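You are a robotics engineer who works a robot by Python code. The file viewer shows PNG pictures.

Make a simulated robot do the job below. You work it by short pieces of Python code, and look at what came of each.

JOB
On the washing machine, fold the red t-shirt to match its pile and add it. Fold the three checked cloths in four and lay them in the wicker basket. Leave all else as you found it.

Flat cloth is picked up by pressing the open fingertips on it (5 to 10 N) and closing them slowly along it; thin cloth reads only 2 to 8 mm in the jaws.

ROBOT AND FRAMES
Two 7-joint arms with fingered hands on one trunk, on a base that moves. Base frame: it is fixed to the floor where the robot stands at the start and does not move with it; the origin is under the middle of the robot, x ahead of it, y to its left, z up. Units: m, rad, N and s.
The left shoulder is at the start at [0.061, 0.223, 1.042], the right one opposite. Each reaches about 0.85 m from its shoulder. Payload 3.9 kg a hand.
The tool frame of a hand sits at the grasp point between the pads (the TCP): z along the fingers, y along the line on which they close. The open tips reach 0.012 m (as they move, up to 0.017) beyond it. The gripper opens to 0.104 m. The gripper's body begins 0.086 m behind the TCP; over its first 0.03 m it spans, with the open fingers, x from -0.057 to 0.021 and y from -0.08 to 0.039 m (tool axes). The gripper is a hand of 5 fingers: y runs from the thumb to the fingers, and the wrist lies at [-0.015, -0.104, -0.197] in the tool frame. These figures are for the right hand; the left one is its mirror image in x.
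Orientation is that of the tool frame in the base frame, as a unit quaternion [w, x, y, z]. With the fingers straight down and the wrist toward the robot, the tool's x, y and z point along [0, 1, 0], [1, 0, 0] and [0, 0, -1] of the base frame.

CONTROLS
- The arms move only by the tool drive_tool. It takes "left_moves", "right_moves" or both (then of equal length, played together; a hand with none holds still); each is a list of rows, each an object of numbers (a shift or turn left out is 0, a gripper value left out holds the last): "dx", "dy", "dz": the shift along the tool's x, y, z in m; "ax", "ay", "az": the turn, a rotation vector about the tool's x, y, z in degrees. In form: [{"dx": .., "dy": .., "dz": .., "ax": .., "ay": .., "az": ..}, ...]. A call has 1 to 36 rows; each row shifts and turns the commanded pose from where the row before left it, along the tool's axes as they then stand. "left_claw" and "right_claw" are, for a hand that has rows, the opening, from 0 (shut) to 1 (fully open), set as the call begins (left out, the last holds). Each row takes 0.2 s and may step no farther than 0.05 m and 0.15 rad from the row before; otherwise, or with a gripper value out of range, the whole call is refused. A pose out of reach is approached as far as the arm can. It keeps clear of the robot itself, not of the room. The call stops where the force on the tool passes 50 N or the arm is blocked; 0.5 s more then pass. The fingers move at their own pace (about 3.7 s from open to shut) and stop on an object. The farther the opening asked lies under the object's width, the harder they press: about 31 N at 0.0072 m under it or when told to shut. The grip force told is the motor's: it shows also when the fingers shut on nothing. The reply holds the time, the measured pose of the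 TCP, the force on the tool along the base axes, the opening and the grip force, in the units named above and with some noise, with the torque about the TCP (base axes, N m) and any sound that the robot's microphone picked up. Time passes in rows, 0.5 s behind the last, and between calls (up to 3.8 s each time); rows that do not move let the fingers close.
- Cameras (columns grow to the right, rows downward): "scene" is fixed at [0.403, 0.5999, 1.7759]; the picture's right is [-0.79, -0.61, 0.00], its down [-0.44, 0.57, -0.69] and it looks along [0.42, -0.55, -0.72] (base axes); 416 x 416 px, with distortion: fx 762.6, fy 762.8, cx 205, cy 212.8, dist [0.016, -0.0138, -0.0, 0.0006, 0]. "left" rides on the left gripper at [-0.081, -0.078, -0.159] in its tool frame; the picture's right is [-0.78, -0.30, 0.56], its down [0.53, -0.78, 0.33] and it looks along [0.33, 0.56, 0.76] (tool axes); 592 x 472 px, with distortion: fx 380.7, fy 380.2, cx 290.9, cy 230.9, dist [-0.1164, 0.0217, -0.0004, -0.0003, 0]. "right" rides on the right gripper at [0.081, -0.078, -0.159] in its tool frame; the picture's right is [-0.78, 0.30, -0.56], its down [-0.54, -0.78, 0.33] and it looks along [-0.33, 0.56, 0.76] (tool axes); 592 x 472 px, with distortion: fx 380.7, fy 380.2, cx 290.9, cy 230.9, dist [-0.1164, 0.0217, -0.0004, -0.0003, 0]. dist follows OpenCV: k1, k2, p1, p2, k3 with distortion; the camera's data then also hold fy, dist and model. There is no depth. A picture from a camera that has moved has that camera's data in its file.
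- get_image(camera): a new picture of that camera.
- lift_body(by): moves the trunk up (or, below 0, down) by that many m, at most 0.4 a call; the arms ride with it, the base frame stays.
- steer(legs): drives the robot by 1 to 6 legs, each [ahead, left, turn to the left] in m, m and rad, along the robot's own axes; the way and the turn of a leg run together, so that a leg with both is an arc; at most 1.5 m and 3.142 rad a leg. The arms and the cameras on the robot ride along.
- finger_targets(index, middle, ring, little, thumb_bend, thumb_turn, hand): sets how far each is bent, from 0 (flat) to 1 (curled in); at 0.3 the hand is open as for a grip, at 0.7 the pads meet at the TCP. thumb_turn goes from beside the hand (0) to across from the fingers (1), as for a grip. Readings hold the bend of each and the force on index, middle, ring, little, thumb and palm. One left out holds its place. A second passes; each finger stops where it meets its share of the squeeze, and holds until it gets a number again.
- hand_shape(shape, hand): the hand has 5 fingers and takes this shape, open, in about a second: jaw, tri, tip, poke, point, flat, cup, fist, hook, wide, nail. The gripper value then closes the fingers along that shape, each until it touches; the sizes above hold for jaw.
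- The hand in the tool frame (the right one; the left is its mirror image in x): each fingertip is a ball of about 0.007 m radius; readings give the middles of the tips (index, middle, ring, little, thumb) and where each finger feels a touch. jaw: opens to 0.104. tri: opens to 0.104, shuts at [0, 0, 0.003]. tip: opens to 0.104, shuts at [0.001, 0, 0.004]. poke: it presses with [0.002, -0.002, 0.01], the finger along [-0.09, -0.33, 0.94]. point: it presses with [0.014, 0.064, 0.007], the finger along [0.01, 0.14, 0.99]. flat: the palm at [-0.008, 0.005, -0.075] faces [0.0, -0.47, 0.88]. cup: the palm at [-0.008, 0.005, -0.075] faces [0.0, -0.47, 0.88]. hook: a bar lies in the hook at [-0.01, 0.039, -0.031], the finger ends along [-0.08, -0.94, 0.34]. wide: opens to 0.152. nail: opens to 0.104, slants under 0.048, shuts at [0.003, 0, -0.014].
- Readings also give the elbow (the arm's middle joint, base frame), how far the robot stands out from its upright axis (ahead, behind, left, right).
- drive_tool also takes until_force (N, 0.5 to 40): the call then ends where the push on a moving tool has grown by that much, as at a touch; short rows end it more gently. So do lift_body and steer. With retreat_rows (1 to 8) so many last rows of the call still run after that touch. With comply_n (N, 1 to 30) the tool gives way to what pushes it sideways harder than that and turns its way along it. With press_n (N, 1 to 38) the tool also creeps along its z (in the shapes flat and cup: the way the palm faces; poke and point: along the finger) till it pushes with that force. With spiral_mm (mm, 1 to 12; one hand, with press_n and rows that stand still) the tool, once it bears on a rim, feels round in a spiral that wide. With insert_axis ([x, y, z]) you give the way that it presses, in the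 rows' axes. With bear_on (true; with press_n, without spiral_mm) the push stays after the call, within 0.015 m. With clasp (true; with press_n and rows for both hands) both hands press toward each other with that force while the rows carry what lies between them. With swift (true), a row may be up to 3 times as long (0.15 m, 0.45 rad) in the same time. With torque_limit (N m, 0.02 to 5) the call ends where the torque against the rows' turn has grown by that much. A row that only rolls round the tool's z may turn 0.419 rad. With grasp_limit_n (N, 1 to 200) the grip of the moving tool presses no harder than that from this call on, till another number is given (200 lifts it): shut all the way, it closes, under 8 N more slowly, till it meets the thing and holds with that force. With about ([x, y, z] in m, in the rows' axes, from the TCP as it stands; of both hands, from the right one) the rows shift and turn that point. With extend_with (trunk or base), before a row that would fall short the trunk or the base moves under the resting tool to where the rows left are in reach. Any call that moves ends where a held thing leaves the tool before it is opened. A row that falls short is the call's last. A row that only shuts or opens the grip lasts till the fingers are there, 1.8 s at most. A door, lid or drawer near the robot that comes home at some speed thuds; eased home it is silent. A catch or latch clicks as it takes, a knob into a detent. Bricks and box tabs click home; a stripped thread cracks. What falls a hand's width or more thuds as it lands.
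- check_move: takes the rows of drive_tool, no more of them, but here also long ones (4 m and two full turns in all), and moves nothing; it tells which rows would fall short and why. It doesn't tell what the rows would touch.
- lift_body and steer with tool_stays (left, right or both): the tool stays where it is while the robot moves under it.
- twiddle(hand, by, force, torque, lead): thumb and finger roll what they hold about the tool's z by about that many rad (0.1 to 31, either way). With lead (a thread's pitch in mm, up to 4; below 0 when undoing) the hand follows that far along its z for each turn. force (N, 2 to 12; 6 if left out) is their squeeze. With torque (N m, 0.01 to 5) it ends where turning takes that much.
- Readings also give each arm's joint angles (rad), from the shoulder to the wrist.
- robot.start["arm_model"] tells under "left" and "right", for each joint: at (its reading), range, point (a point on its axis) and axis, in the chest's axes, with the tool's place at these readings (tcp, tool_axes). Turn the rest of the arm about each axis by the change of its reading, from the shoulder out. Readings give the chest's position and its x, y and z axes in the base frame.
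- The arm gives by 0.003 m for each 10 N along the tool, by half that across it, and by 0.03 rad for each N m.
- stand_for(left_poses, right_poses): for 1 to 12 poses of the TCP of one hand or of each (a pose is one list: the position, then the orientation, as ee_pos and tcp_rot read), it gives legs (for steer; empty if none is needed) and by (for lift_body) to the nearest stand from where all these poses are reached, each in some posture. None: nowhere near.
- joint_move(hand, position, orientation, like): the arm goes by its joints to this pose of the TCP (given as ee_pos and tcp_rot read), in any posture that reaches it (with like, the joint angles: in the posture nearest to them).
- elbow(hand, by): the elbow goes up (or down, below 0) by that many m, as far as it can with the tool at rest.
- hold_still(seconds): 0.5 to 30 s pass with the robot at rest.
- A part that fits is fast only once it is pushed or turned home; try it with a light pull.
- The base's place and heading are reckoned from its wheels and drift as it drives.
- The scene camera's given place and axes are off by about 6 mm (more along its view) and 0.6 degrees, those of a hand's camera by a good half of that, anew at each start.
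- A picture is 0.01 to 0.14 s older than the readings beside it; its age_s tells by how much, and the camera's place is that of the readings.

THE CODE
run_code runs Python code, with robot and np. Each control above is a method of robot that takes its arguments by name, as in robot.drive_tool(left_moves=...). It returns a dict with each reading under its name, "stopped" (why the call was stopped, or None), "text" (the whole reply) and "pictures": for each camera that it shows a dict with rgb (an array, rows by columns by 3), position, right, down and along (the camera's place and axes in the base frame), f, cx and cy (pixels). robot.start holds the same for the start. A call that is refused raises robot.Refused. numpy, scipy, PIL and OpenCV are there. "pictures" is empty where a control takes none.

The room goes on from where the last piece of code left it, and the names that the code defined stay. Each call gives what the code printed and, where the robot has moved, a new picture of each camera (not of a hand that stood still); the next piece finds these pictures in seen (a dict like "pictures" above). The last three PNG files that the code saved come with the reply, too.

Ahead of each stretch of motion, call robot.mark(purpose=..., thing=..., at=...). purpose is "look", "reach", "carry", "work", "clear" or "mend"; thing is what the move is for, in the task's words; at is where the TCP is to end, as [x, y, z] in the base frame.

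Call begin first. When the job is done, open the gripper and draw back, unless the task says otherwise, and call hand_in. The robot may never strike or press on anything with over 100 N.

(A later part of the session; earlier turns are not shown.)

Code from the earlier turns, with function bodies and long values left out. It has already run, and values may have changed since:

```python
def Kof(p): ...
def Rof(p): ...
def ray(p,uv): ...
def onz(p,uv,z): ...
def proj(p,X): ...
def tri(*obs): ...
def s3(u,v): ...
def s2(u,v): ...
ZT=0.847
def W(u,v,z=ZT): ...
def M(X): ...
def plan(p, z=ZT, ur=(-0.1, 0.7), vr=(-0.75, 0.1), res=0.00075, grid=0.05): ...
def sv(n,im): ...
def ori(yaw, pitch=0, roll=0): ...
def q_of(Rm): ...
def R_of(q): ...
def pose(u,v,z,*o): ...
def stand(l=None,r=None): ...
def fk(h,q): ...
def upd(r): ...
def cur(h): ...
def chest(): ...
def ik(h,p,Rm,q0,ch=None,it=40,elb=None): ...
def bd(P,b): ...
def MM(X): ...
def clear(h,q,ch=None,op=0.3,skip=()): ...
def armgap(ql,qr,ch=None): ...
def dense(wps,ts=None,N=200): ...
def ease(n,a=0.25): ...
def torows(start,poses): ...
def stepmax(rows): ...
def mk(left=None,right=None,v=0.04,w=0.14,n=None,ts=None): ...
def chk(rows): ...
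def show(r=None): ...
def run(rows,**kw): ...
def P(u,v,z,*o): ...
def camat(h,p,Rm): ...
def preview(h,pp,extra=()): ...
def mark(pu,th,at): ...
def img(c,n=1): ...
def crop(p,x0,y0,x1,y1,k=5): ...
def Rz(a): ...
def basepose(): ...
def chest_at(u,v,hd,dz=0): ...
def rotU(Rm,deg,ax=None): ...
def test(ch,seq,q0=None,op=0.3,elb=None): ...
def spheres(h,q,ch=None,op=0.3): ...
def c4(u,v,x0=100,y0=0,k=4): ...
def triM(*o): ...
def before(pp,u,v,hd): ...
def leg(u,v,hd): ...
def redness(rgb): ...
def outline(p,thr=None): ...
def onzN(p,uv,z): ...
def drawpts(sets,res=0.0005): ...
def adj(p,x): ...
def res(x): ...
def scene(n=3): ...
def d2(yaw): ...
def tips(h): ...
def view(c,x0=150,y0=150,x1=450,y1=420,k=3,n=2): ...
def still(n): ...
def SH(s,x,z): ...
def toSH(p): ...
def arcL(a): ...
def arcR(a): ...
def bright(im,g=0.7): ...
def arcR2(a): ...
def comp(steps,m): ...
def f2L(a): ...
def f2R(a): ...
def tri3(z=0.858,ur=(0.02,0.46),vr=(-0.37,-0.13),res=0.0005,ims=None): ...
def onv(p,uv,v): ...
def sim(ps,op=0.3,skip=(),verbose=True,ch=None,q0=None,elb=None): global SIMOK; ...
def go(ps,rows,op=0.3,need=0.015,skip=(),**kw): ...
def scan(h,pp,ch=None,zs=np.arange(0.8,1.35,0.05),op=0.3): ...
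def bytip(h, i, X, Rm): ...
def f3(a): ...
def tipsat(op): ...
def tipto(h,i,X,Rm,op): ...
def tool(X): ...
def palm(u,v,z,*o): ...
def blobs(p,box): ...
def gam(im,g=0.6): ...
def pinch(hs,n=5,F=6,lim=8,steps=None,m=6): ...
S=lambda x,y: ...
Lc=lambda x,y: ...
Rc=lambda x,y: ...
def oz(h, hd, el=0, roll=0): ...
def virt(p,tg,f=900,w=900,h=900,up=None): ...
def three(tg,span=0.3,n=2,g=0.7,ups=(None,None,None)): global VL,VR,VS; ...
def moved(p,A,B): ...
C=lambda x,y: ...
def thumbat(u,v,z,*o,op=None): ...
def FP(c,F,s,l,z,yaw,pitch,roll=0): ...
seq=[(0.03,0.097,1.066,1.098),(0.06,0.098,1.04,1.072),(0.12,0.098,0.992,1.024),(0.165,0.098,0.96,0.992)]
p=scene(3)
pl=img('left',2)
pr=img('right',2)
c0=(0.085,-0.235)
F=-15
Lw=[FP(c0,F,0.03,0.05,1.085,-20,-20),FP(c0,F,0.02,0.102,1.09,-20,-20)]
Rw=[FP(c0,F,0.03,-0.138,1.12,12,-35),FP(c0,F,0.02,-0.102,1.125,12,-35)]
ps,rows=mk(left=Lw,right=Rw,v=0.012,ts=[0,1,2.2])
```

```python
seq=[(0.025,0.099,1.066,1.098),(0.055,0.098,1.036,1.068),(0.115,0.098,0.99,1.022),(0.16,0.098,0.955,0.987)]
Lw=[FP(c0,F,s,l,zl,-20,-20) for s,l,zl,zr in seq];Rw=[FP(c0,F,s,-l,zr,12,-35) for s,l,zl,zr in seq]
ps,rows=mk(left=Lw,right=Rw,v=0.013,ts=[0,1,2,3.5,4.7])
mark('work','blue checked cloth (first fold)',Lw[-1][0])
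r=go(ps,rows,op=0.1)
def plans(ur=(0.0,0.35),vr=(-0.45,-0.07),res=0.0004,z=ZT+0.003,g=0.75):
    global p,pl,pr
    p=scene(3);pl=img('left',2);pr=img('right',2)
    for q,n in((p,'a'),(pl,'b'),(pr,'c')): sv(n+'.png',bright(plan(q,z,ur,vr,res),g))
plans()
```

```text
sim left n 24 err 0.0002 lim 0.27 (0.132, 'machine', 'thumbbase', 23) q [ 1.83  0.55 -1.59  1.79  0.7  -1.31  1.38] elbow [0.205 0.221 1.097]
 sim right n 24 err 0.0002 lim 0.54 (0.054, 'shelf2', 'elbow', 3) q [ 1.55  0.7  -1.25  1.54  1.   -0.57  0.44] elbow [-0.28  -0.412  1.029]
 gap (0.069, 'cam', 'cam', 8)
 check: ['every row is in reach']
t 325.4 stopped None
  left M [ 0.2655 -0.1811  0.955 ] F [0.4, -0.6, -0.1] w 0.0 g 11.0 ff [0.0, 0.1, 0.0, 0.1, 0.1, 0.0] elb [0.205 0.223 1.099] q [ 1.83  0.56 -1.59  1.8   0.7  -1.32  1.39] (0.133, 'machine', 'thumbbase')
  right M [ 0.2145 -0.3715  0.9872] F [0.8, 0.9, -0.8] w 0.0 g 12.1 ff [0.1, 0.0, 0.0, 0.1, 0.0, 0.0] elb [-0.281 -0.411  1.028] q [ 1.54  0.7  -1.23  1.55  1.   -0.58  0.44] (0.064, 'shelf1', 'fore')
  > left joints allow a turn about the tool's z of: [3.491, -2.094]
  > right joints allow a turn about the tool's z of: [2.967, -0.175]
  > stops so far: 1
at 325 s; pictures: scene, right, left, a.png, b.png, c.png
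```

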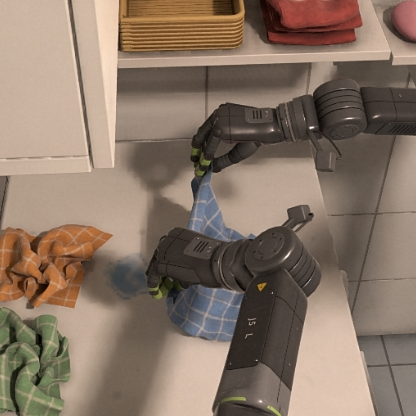

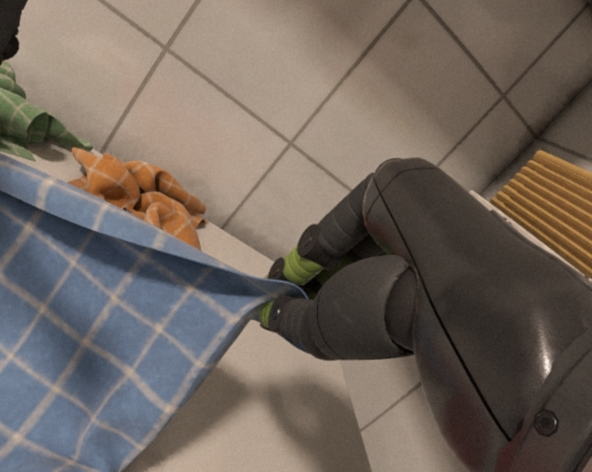

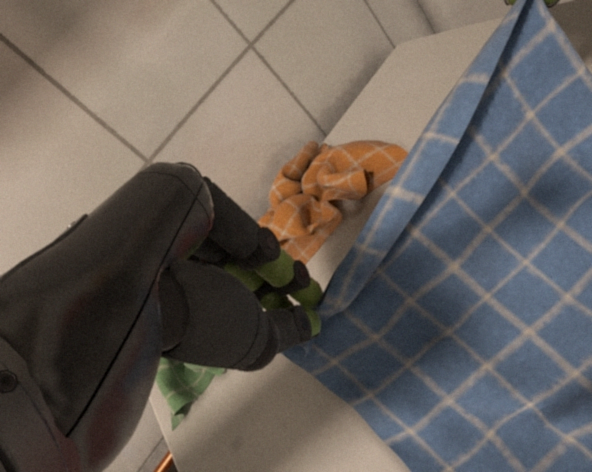

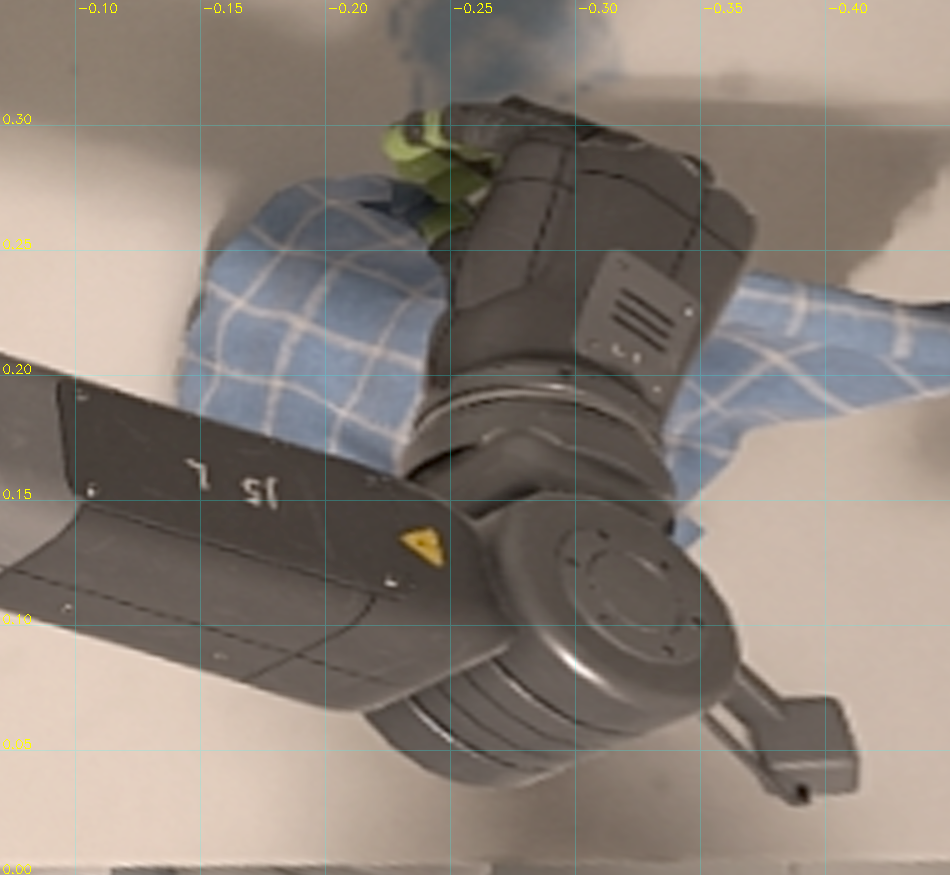

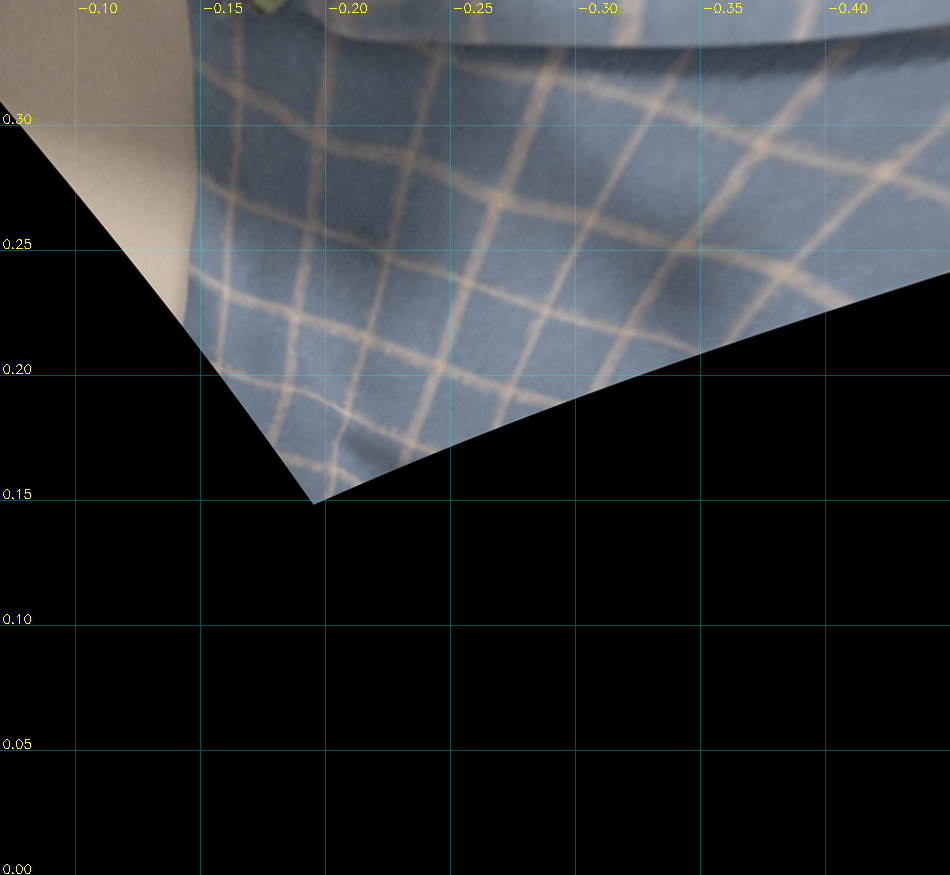

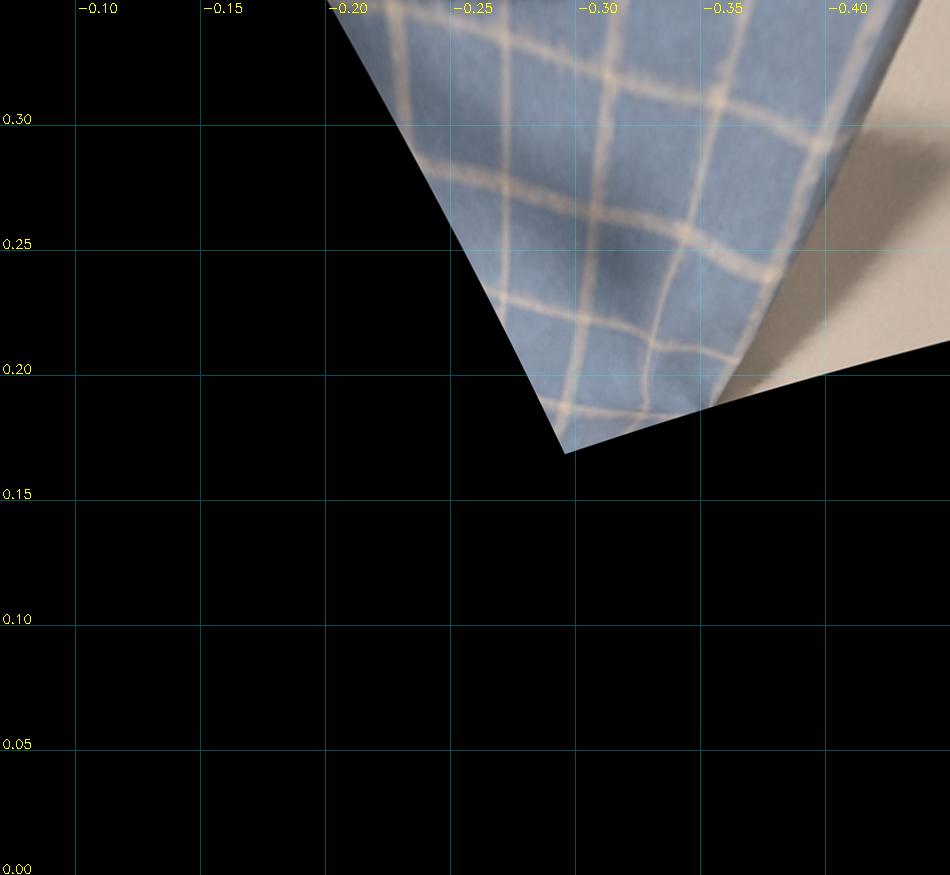

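```python
seq=[(0.14,0.098,0.953,0.985),(0.105,0.098,0.948,0.98)]
Lw=[FP(c0,F,s,l,zl,-20,pt) for (s,l,zl,zr),pt in zip(seq,(-16,-10))];Rw=[FP(c0,F,s,-l,zr,12,pt) for (s,l,zl,zr),pt in zip(seq,(-28,-18))]
ps,rows=mk(left=Lw,right=Rw,v=0.013,w=0.07)
r=go(ps,rows,op=0.1)
plans()
```

```text
sim left n 6 err 0.0001 lim 0.57 (0.132, 'machine', 'thumbbase', 0) q [ 1.85  0.52 -1.55  1.85  0.9  -1.44  1.38] elbow [0.203 0.211 1.107]
 sim right n 6 err 0.0002 lim 0.90 (0.064, 'shelf1', 'fore', 0) q [ 1.67  0.74 -1.29  1.61  1.23 -0.91  0.37] elbow [-0.289 -0.417  1.06 ]
 gap (0.053, 'cam', 'cam', 5)
 check: ['every row is in reach']
t 327.0 stopped None
  left M [ 0.2112 -0.1674  0.9478] F [0.3, -0.2, 0.2] w 0.0 g 10.7 ff [0.1, 0.1, 0.1, 0.0, 0.1, 0.0] elb [0.203 0.21  1.105] q [ 1.85  0.52 -1.54  1.86  0.9  -1.46  1.38] (0.136, 'machine', 'thumbbase')
  right M [ 0.161  -0.3567  0.9798] F [0.6, 0.9, -0.8] w 0.0 g 12.3 ff [0.1, 0.0, 0.1, 0.1, 0.1, 0.1] elb [-0.29  -0.416  1.063] q [ 1.68  0.74 -1.3   1.62  1.23 -0.91  0.39] (0.066, 'shelf2', 'elbow')
  > left joints allow a turn about the tool's z of: [3.491, -2.269]
  > right joints allow a turn about the tool's z of: [2.793, -1.745]
  > stops so far: 1
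at 327 s; pictures: scene, right, left, a.png, b.png, c.png
```

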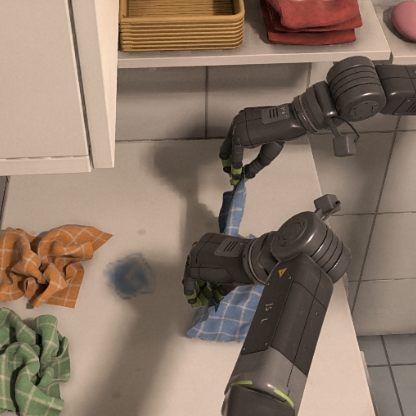

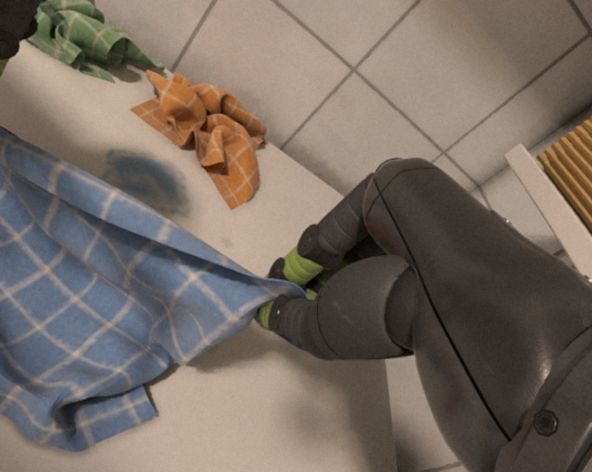

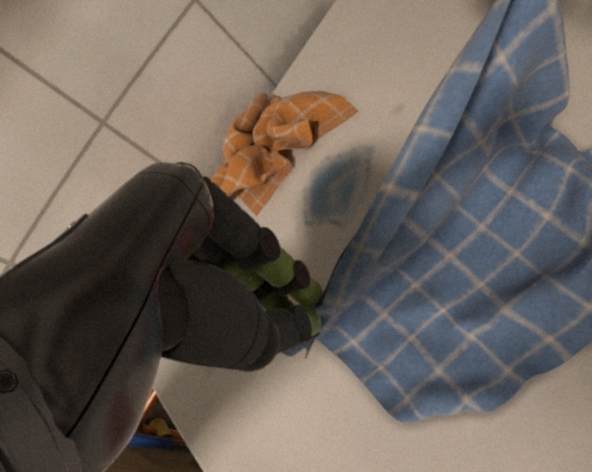

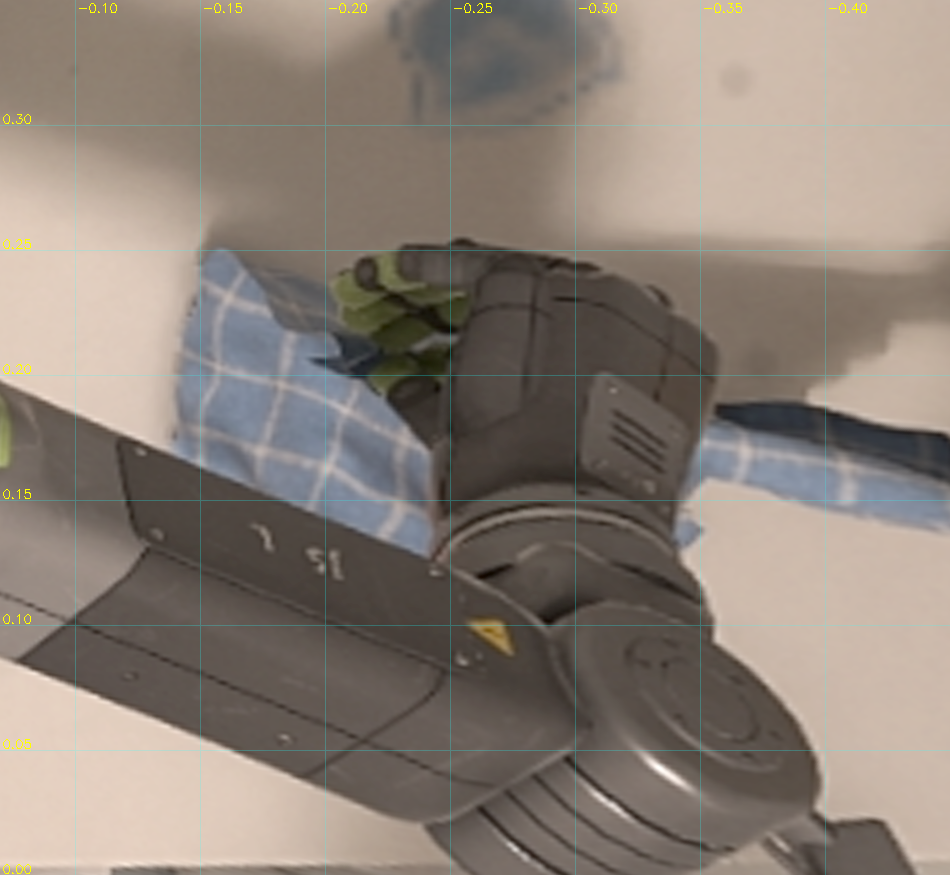

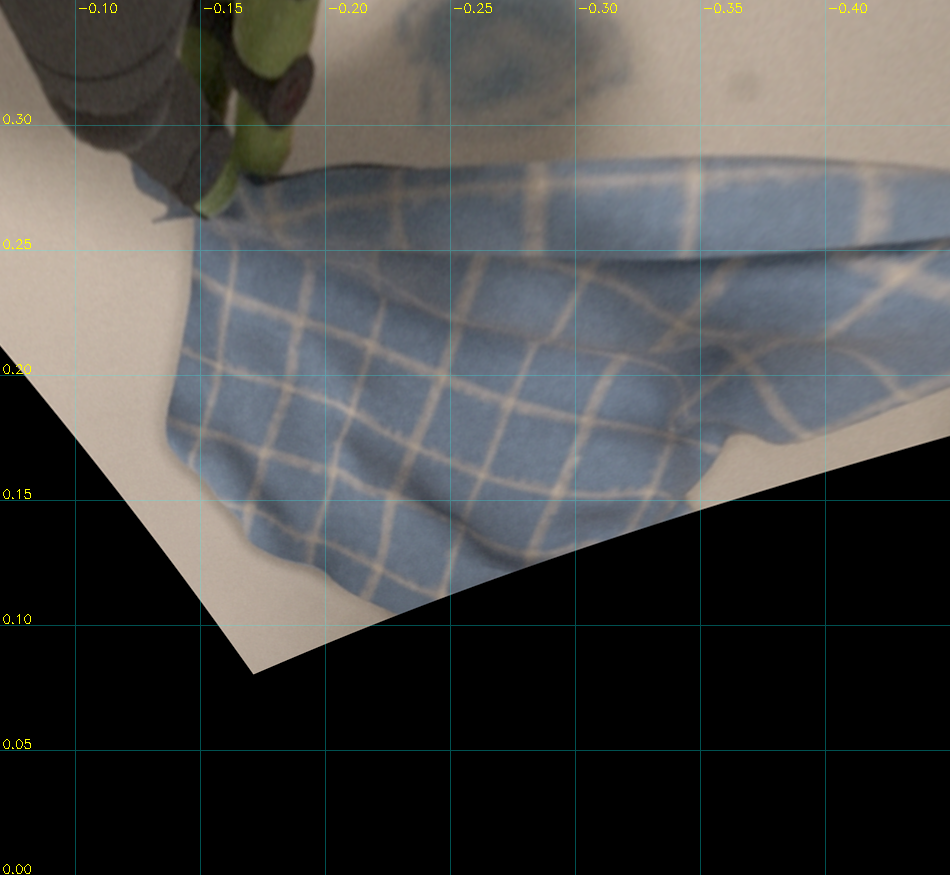

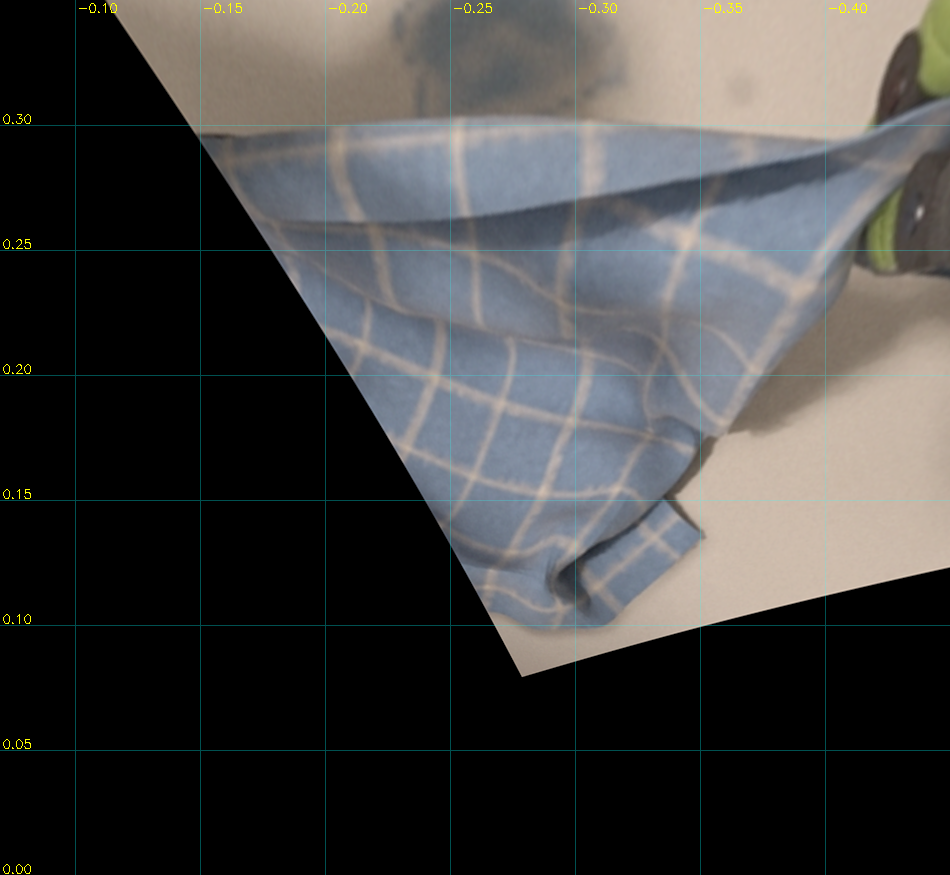

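```python
c1=(0.0,-0.245);F=-8
def pair(s,l,zl,zr,yl=-32,pl_=-10,yr=5,pr_=-20,rr=-20,dl=0,c=None):
    c=c or c1
    return FP(c,F,s,l+dl,zl,yl,pl_),FP(c,F,s,-l+dl,zr,yr,pr_,rr)
for rr,yl,pr_,yr in((-15,-30,-20,8),(-25,-40,-25,8),(-25,-40,-35,0),(-25,-45,-15,15)):
    seq=[pair(0.13,0.098,1.04,1.07,-22,-10,10,-18,rr/2),pair(0.04,0.099,1.08,1.11,yl,-10,yr,pr_,rr),pair(-0.035,0.099,1.05,1.08,yl,-10,yr,pr_,rr),pair(-0.04,0.099,0.96,0.99,yl,-10,yr,pr_,rr)]
    ps,rows=mk(left=[a for a,b in seq],right=[b for a,b in seq],v=0.02)
    print(rr,yl,pr_,yr);sim(ps,0.1);chk(rows)
```

```text
-15 -30 -20 8
 sim left n 30 err 0.0002 lim 0.09 (0.137, 'machine', 'thumbbase', 0) q [ 2.    0.1  -1.5   2.23  1.12 -1.87  2.  ] elbow [0.146 0.09  1.157]
 sim right n 30 err 0.0002 lim 0.11 (0.058, 'shelf2', 'elbow', 13) q [ 1.73  1.37 -1.28  2.4   1.1  -0.99  0.54] elbow [-0.494 -0.407  1.072]
 gap (0.025, 'cam', 'cam', 11)
 check: ['every row is in reach']
-25 -40 -25 8
 sim left n 31 err 0.0002 lim 0.22 (0.137, 'machine', 'thumbbase', 0) q [ 1.97  0.18 -1.48  2.28  1.06 -1.75  1.83] elbow [0.161 0.112 1.15 ]
 sim right n 31 err 0.0175 lim 0.02 (0.058, 'shelf2', 'elbow', 13) q [ 1.72  1.37 -1.34  2.49  0.76 -1.06  0.72] elbow [-0.491 -0.409  1.07 ]
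 gap (0.014, 'cam', 'cam', 10)
 check: ['right hand would fall short: row 30 (row 30: joint 4 at its end (1 is at the shoulder); short by 0.007 m and 0.0 rad; the last pose is in reach with the trunk moved by 0.05 m; with extend_with the robot looks for a place from which the rows are in reach)']
-25 -40 -35 0
 sim left n 33 err 0.0002 lim 0.22 (0.136, 'machine', 'thumbbase', 0) q [ 1.97  0.18 -1.48  2.28  1.06 -1.75  1.83] elbow [0.161 0.112 1.15 ]
 sim right n 33 err 0.0724 lim 0.02 (0.056, 'shelf2', 'elbow', 17) q [ 1.62  1.36 -1.39  2.49  0.37 -1.18  1.03] elbow [-0.49  -0.409  1.061]
 gap (0.013, 'cam', 'cam', 11)
 check: ['right hand would fall short: row 24, 25, 26, 27, 28, 29, 30, 31, 33 (row 24: joint 4 at its end (1 is at the shoulder); short by 0.004 m and 0.0 rad; the last pose is in reach with the trunk moved by 0.1 m; with extend_with the robot looks for a place from which the rows are in reach)']
-25 -45 -15 15
 sim left n 33 err 0.0002 lim 0.21 (0.137, 'machine', 'thumbbase', 0) q [ 1.96  0.23 -1.47  2.3   1.04 -1.69  1.74] elbow [0.169 0.124 1.144]
 sim right n 33 err 0.0002 lim 0.09 (0.06, 'shelf2', 'elbow', 16) q [ 1.79  1.32 -1.32  2.42  1.08 -1.09  0.41] elbow [-0.477 -0.413  1.077]
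 gap (0.016, 'cam', 'cam', 10)
 check: ['every row is in reach']
at 327 s; pictures: scene
```

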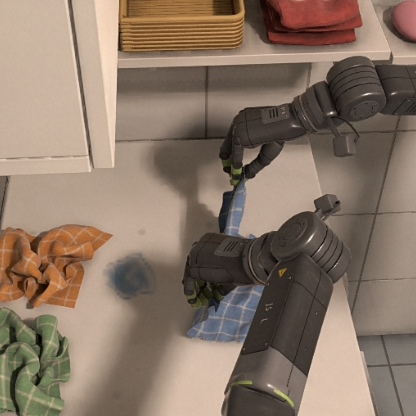

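```python
o=dict(yl=-37,pl_=-8,yr=13,pr_=-15,rr=-14)
seq=[pair(0.14,0.098,1.03,1.06,-26,-10,10,-17,-5),pair(0.06,0.1,1.08,1.11,**o),pair(-0.025,0.1,1.06,1.09,**o),pair(-0.035,0.1,0.975,1.005,**o)]
ps,rows=mk(left=[a for a,b in seq],right=[b for a,b in seq],v=0.018)
mark('mend','blue checked cloth (tucked corners)',seq[-1][0][0])
r=go(ps,rows,op=0.1)
```

```text
sim left n 32 err 0.0002 lim 0.21 (0.136, 'machine', 'thumbbase', 0) q [ 2.01  0.19 -1.45  2.23  1.15 -1.76  1.83] elbow [0.159 0.115 1.162]
 sim right n 32 err 0.0002 lim 0.22 (0.058, 'shelf2', 'elbow', 17) q [ 1.78  1.31 -1.24  2.29  1.34 -1.05  0.33] elbow [-0.477 -0.414  1.078]
 gap (0.045, 'cam', 'cam', 10)
 check: ['every row is in reach']
t 333.9 stopped None
  left M [-0.0209 -0.1417  0.976 ] F [1.2, -1.4, 0.3] w 0.0 g 11.1 ff [0.1, 0.1, 0.0, 0.0, 0.1, 0.0] elb [0.155 0.123 1.181] q [ 2.07  0.2  -1.49  2.24  1.18 -1.7   1.86] (0.154, 'cupboard', 'elbow')
  right M [-0.0497 -0.34    1.0043] F [-0.2, 2.2, -0.9] w 0.0 g 12.1 ff [0.0, 0.0, 0.0, 0.1, 0.0, 0.0] elb [-0.478 -0.412  1.078] q [ 1.76  1.32 -1.23  2.29  1.34 -1.05  0.33] (0.07, 'shelf2', 'elbow')
  > left joints allow a turn about the tool's z of: [4.538, -1.745]
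  > right joints allow a turn about the tool's z of: [2.269, -3.491]
  > stops so far: 1
at 334 s; pictures: scene, right, left
```

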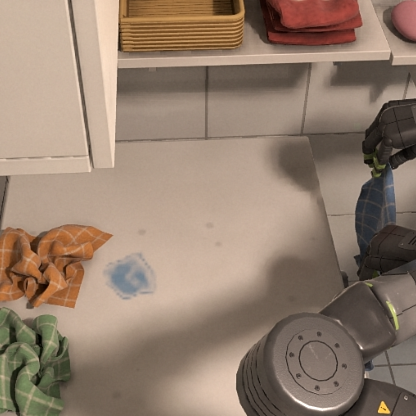

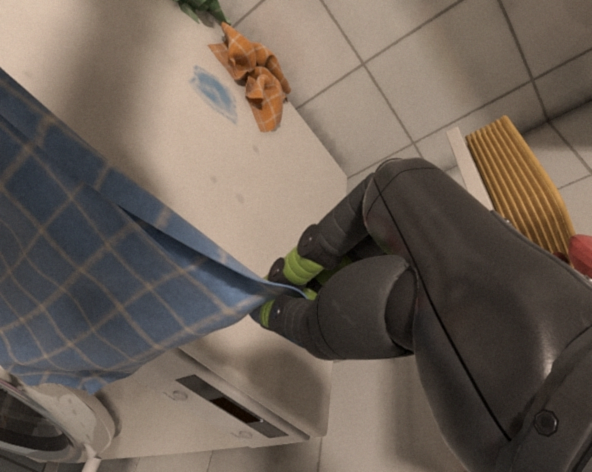

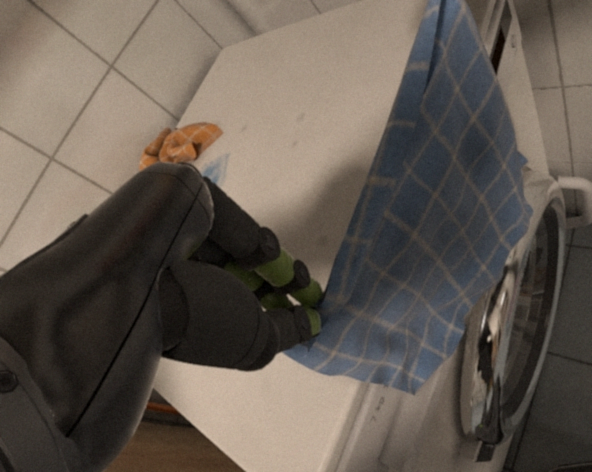

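```python
three(W(-0.03,-0.245,0.88),0.42,n=1)
```

```text
at 334 s; pictures: a.png, b.png, c.png
```

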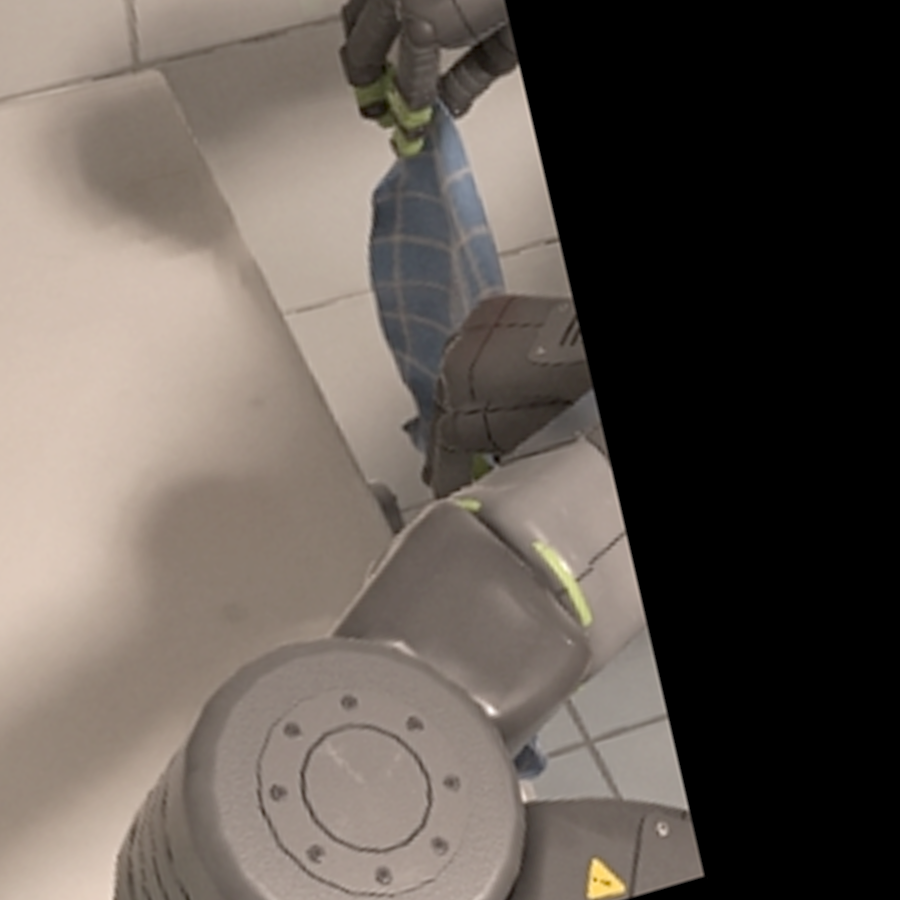

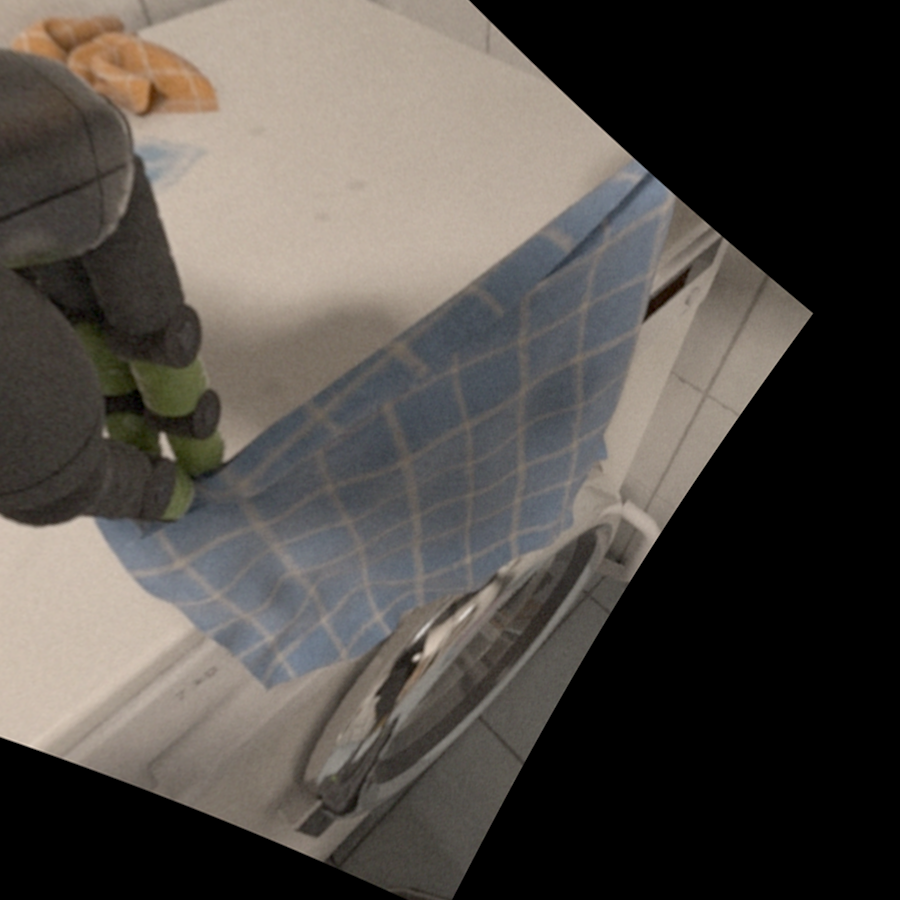

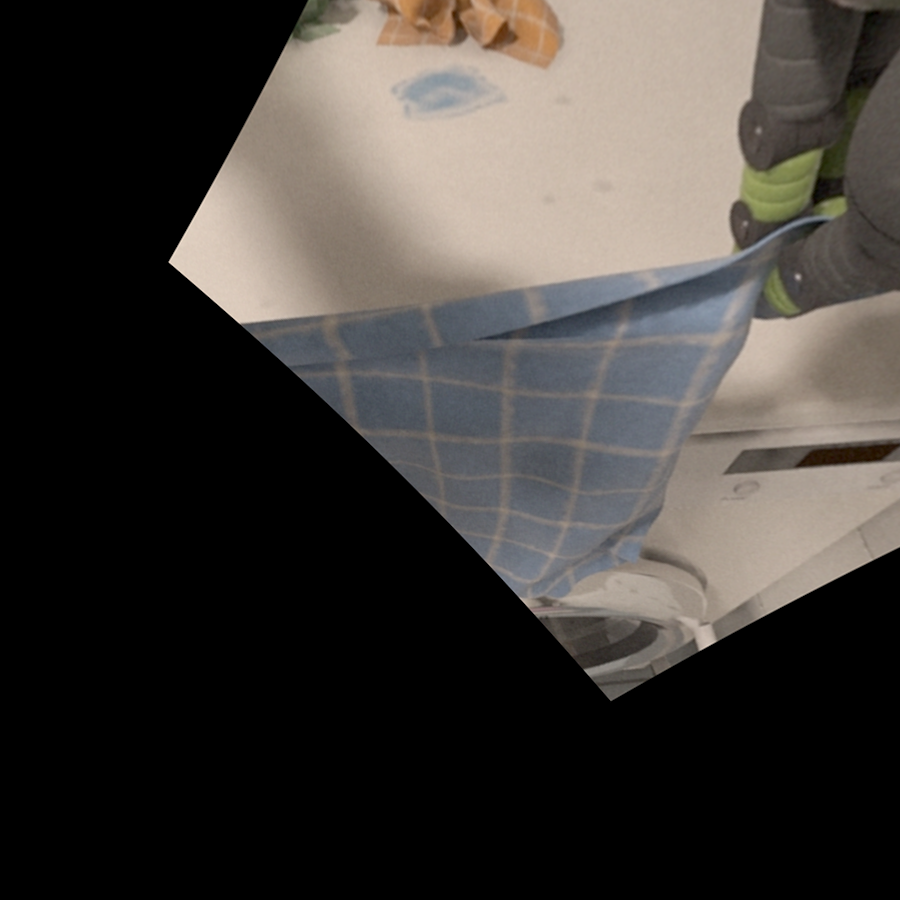

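```python
o2=dict(yl=-33,pl_=-14,yr=10,pr_=-20,rr=-12)
seq=[pair(0.005,0.1,0.95,0.98,dl=0.018,**o),pair(0.07,0.099,0.93,0.958,dl=0.032,**o2),pair(0.16,0.099,0.93,0.958,dl=0.036,**o2),pair(0.225,0.098,0.94,0.968,dl=0.038,**o2)]
ps,rows=mk(left=[a for a,b in seq],right=[b for a,b in seq],v=0.016)
mark('work','blue checked cloth (first fold)',seq[-1][0][0])
r=go(ps,rows,op=0.1)
plans(ur=(-0.02,0.33))
```

```text
sim left n 23 err 0.0002 lim 0.21 (0.113, 'machine', 'thumbbase', 9) q [ 1.95  0.67 -1.73  1.92  0.87 -1.19  1.34] elbow [0.203 0.263 1.125]
 sim right n 23 err 0.0002 lim 0.23 (0.054, 'shelf2', 'elbow', 8) q [ 1.68  0.56 -1.36  1.54  0.97 -0.89  0.43] elbow [-0.238 -0.397  1.059]
 gap (0.049, 'cam', 'cam', 22)
 check: ['every row is in reach']
t 339.9 stopped None
  left M [ 0.2416 -0.1422  0.9396] F [-0.2, 0.1, -0.3] w 0.0 g 10.3 ff [0.1, 0.0, 0.0, 0.1, 0.0, 0.1] elb [0.203 0.264 1.129] q [ 1.96  0.67 -1.74  1.93  0.88 -1.18  1.35] (0.124, 'machine', 'thumbbase')
  right M [ 0.2146 -0.3349  0.9676] F [0.7, 0.7, -1.1] w 0.0 g 11.5 ff [0.1, 0.0, 0.0, 0.0, 0.0, 0.0] elb [-0.239 -0.397  1.062] q [ 1.68  0.57 -1.36  1.55  0.97 -0.89  0.44] (0.085, 'shelf2', 'elbow')
  > left joints allow a turn about the tool's z of: [3.665, -2.094]
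  > right joints allow a turn about the tool's z of: [2.618, -1.571]
  > stops so far: 1
at 340 s; pictures: scene, right, left, a.png, b.png, c.png
```

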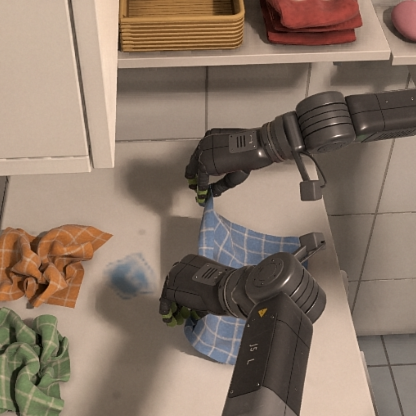

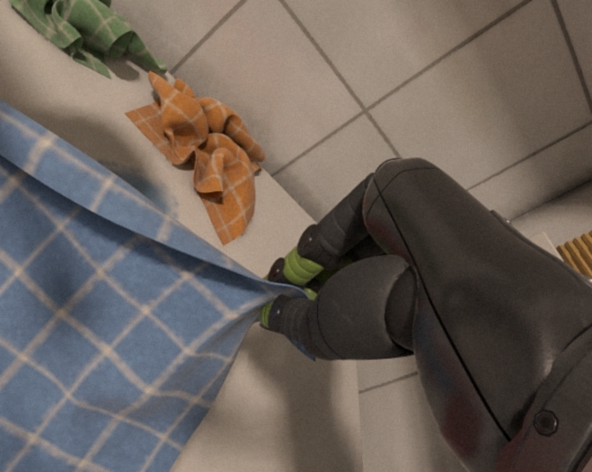

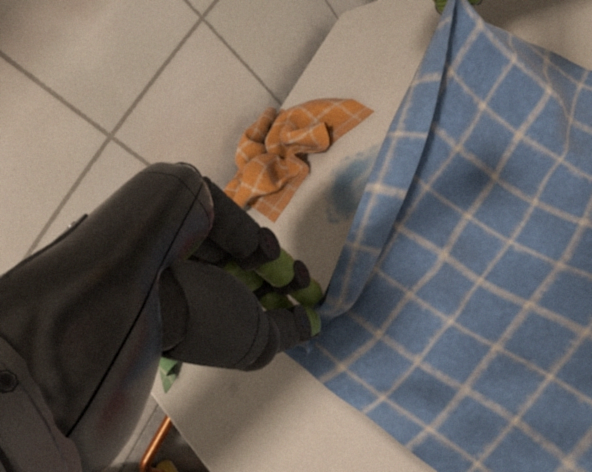

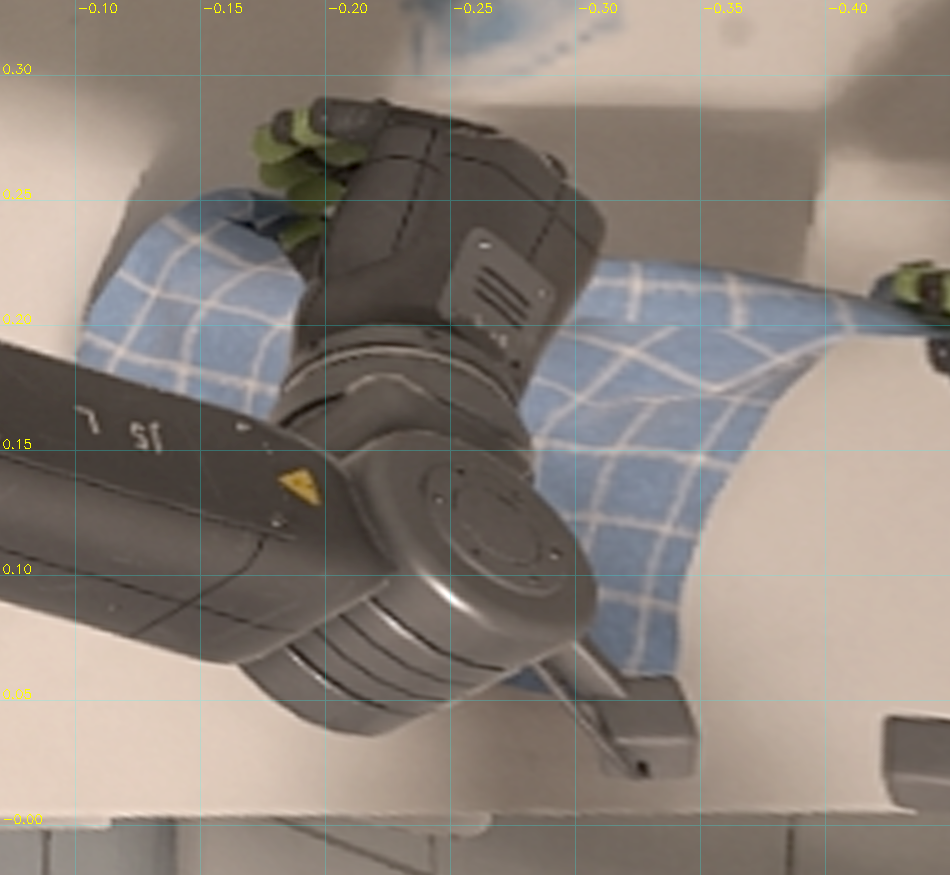

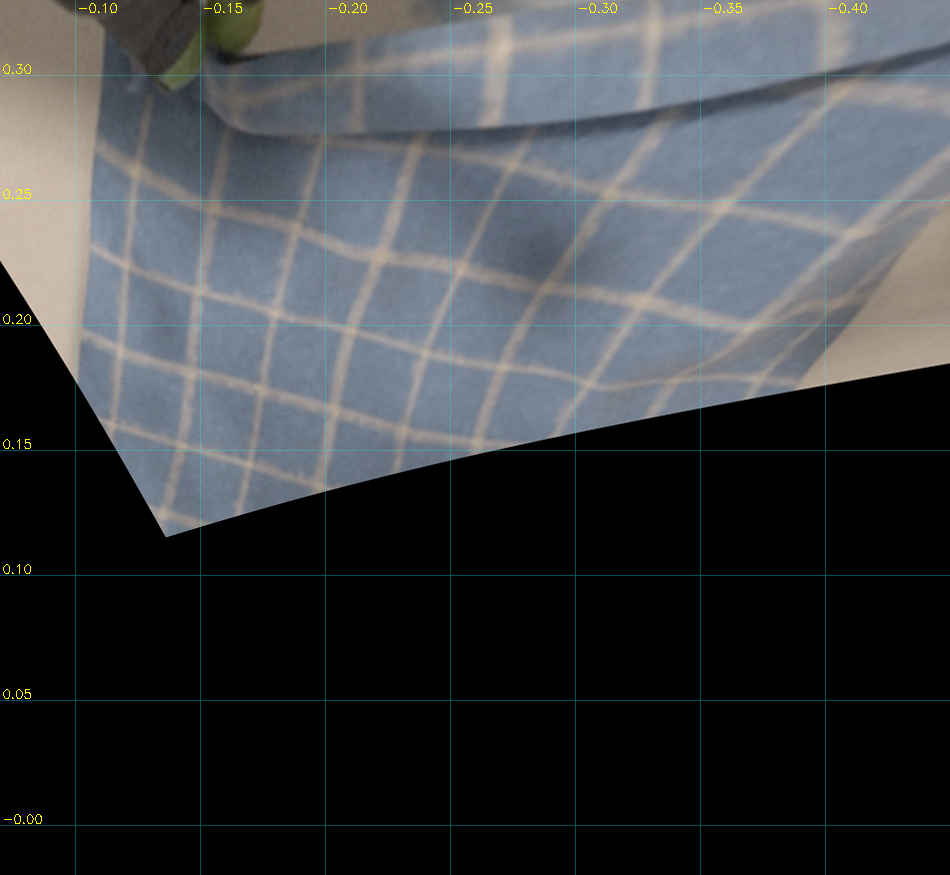

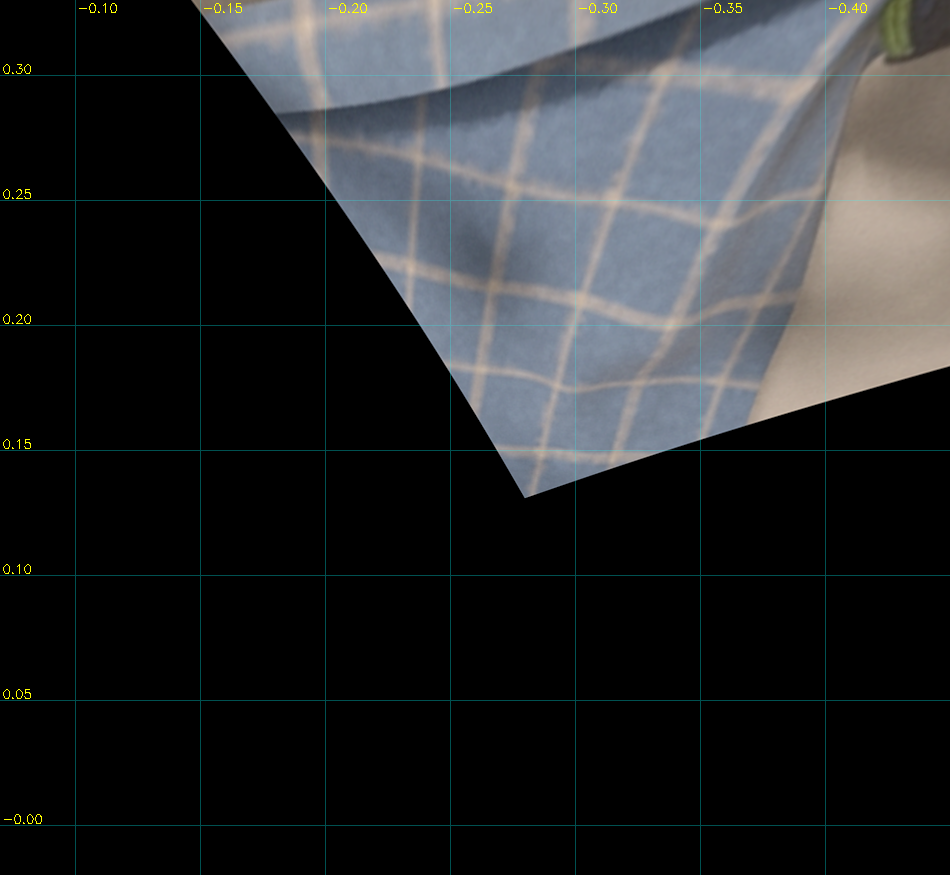

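```python
Lw=[P(0.205,-0.138,0.932,-30,-10),P(0.175,-0.133,0.912,-22,-6)]
Rw=[P(0.172,-0.325,0.957,2,-22,-9),P(0.128,-0.316,0.928,2,-26,-5)]
ps,rows=mk(left=Lw,right=Rw,v=0.014,w=0.07)
mark('work','blue checked cloth (first fold)',W(0.136,-0.125,0.868))
r=go(ps,rows,op=0.1)
plans(ur=(-0.02,0.3),vr=(-0.42,-0.04))
```

```text
sim left n 9 err 0.0001 lim 0.44 (0.102, 'machine', 'thumbbase', 8) q [ 1.94  0.47 -1.73  1.96  0.99 -1.57  1.75] elbow [0.197 0.198 1.132]
 sim right n 9 err 0.0002 lim 0.58 (0.06, 'shelf2', 'elbow', 8) q [ 1.5   0.87 -1.32  1.93  0.85 -0.74  0.62] elbow [-0.335 -0.423  1.023]
 gap (0.032, 'cam', 'cam', 4)
 check: ['every row is in reach']
t 342.9 stopped None
  left M [ 0.1749 -0.1332  0.9128] F [0.0, 0.1, -0.3] w 0.0 g 11.2 ff [0.0, 0.0, 0.0, 0.0, 0.1, 0.0] elb [0.197 0.2   1.13 ] q [ 1.94  0.47 -1.71  1.97  0.99 -1.58  1.75] (0.104, 'machine', 'thumbbase')
  right M [ 0.1273 -0.3169  0.9278] F [1.2, 0.8, -0.5] w 0.0 g 12.4 ff [0.0, 0.0, 0.0, 0.0, 0.0, 0.0] elb [-0.337 -0.422  1.025] q [ 1.5   0.87 -1.32  1.94  0.84 -0.75  0.62] (0.06, 'shelf2', 'elbow')
  > left joints allow a turn about the tool's z of: [4.189, -1.92]
  > right joints allow a turn about the tool's z of: [2.443, -3.316]
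  > stops so far: 1
at 343 s; pictures: scene, right, left, a.png, b.png, c.png
```

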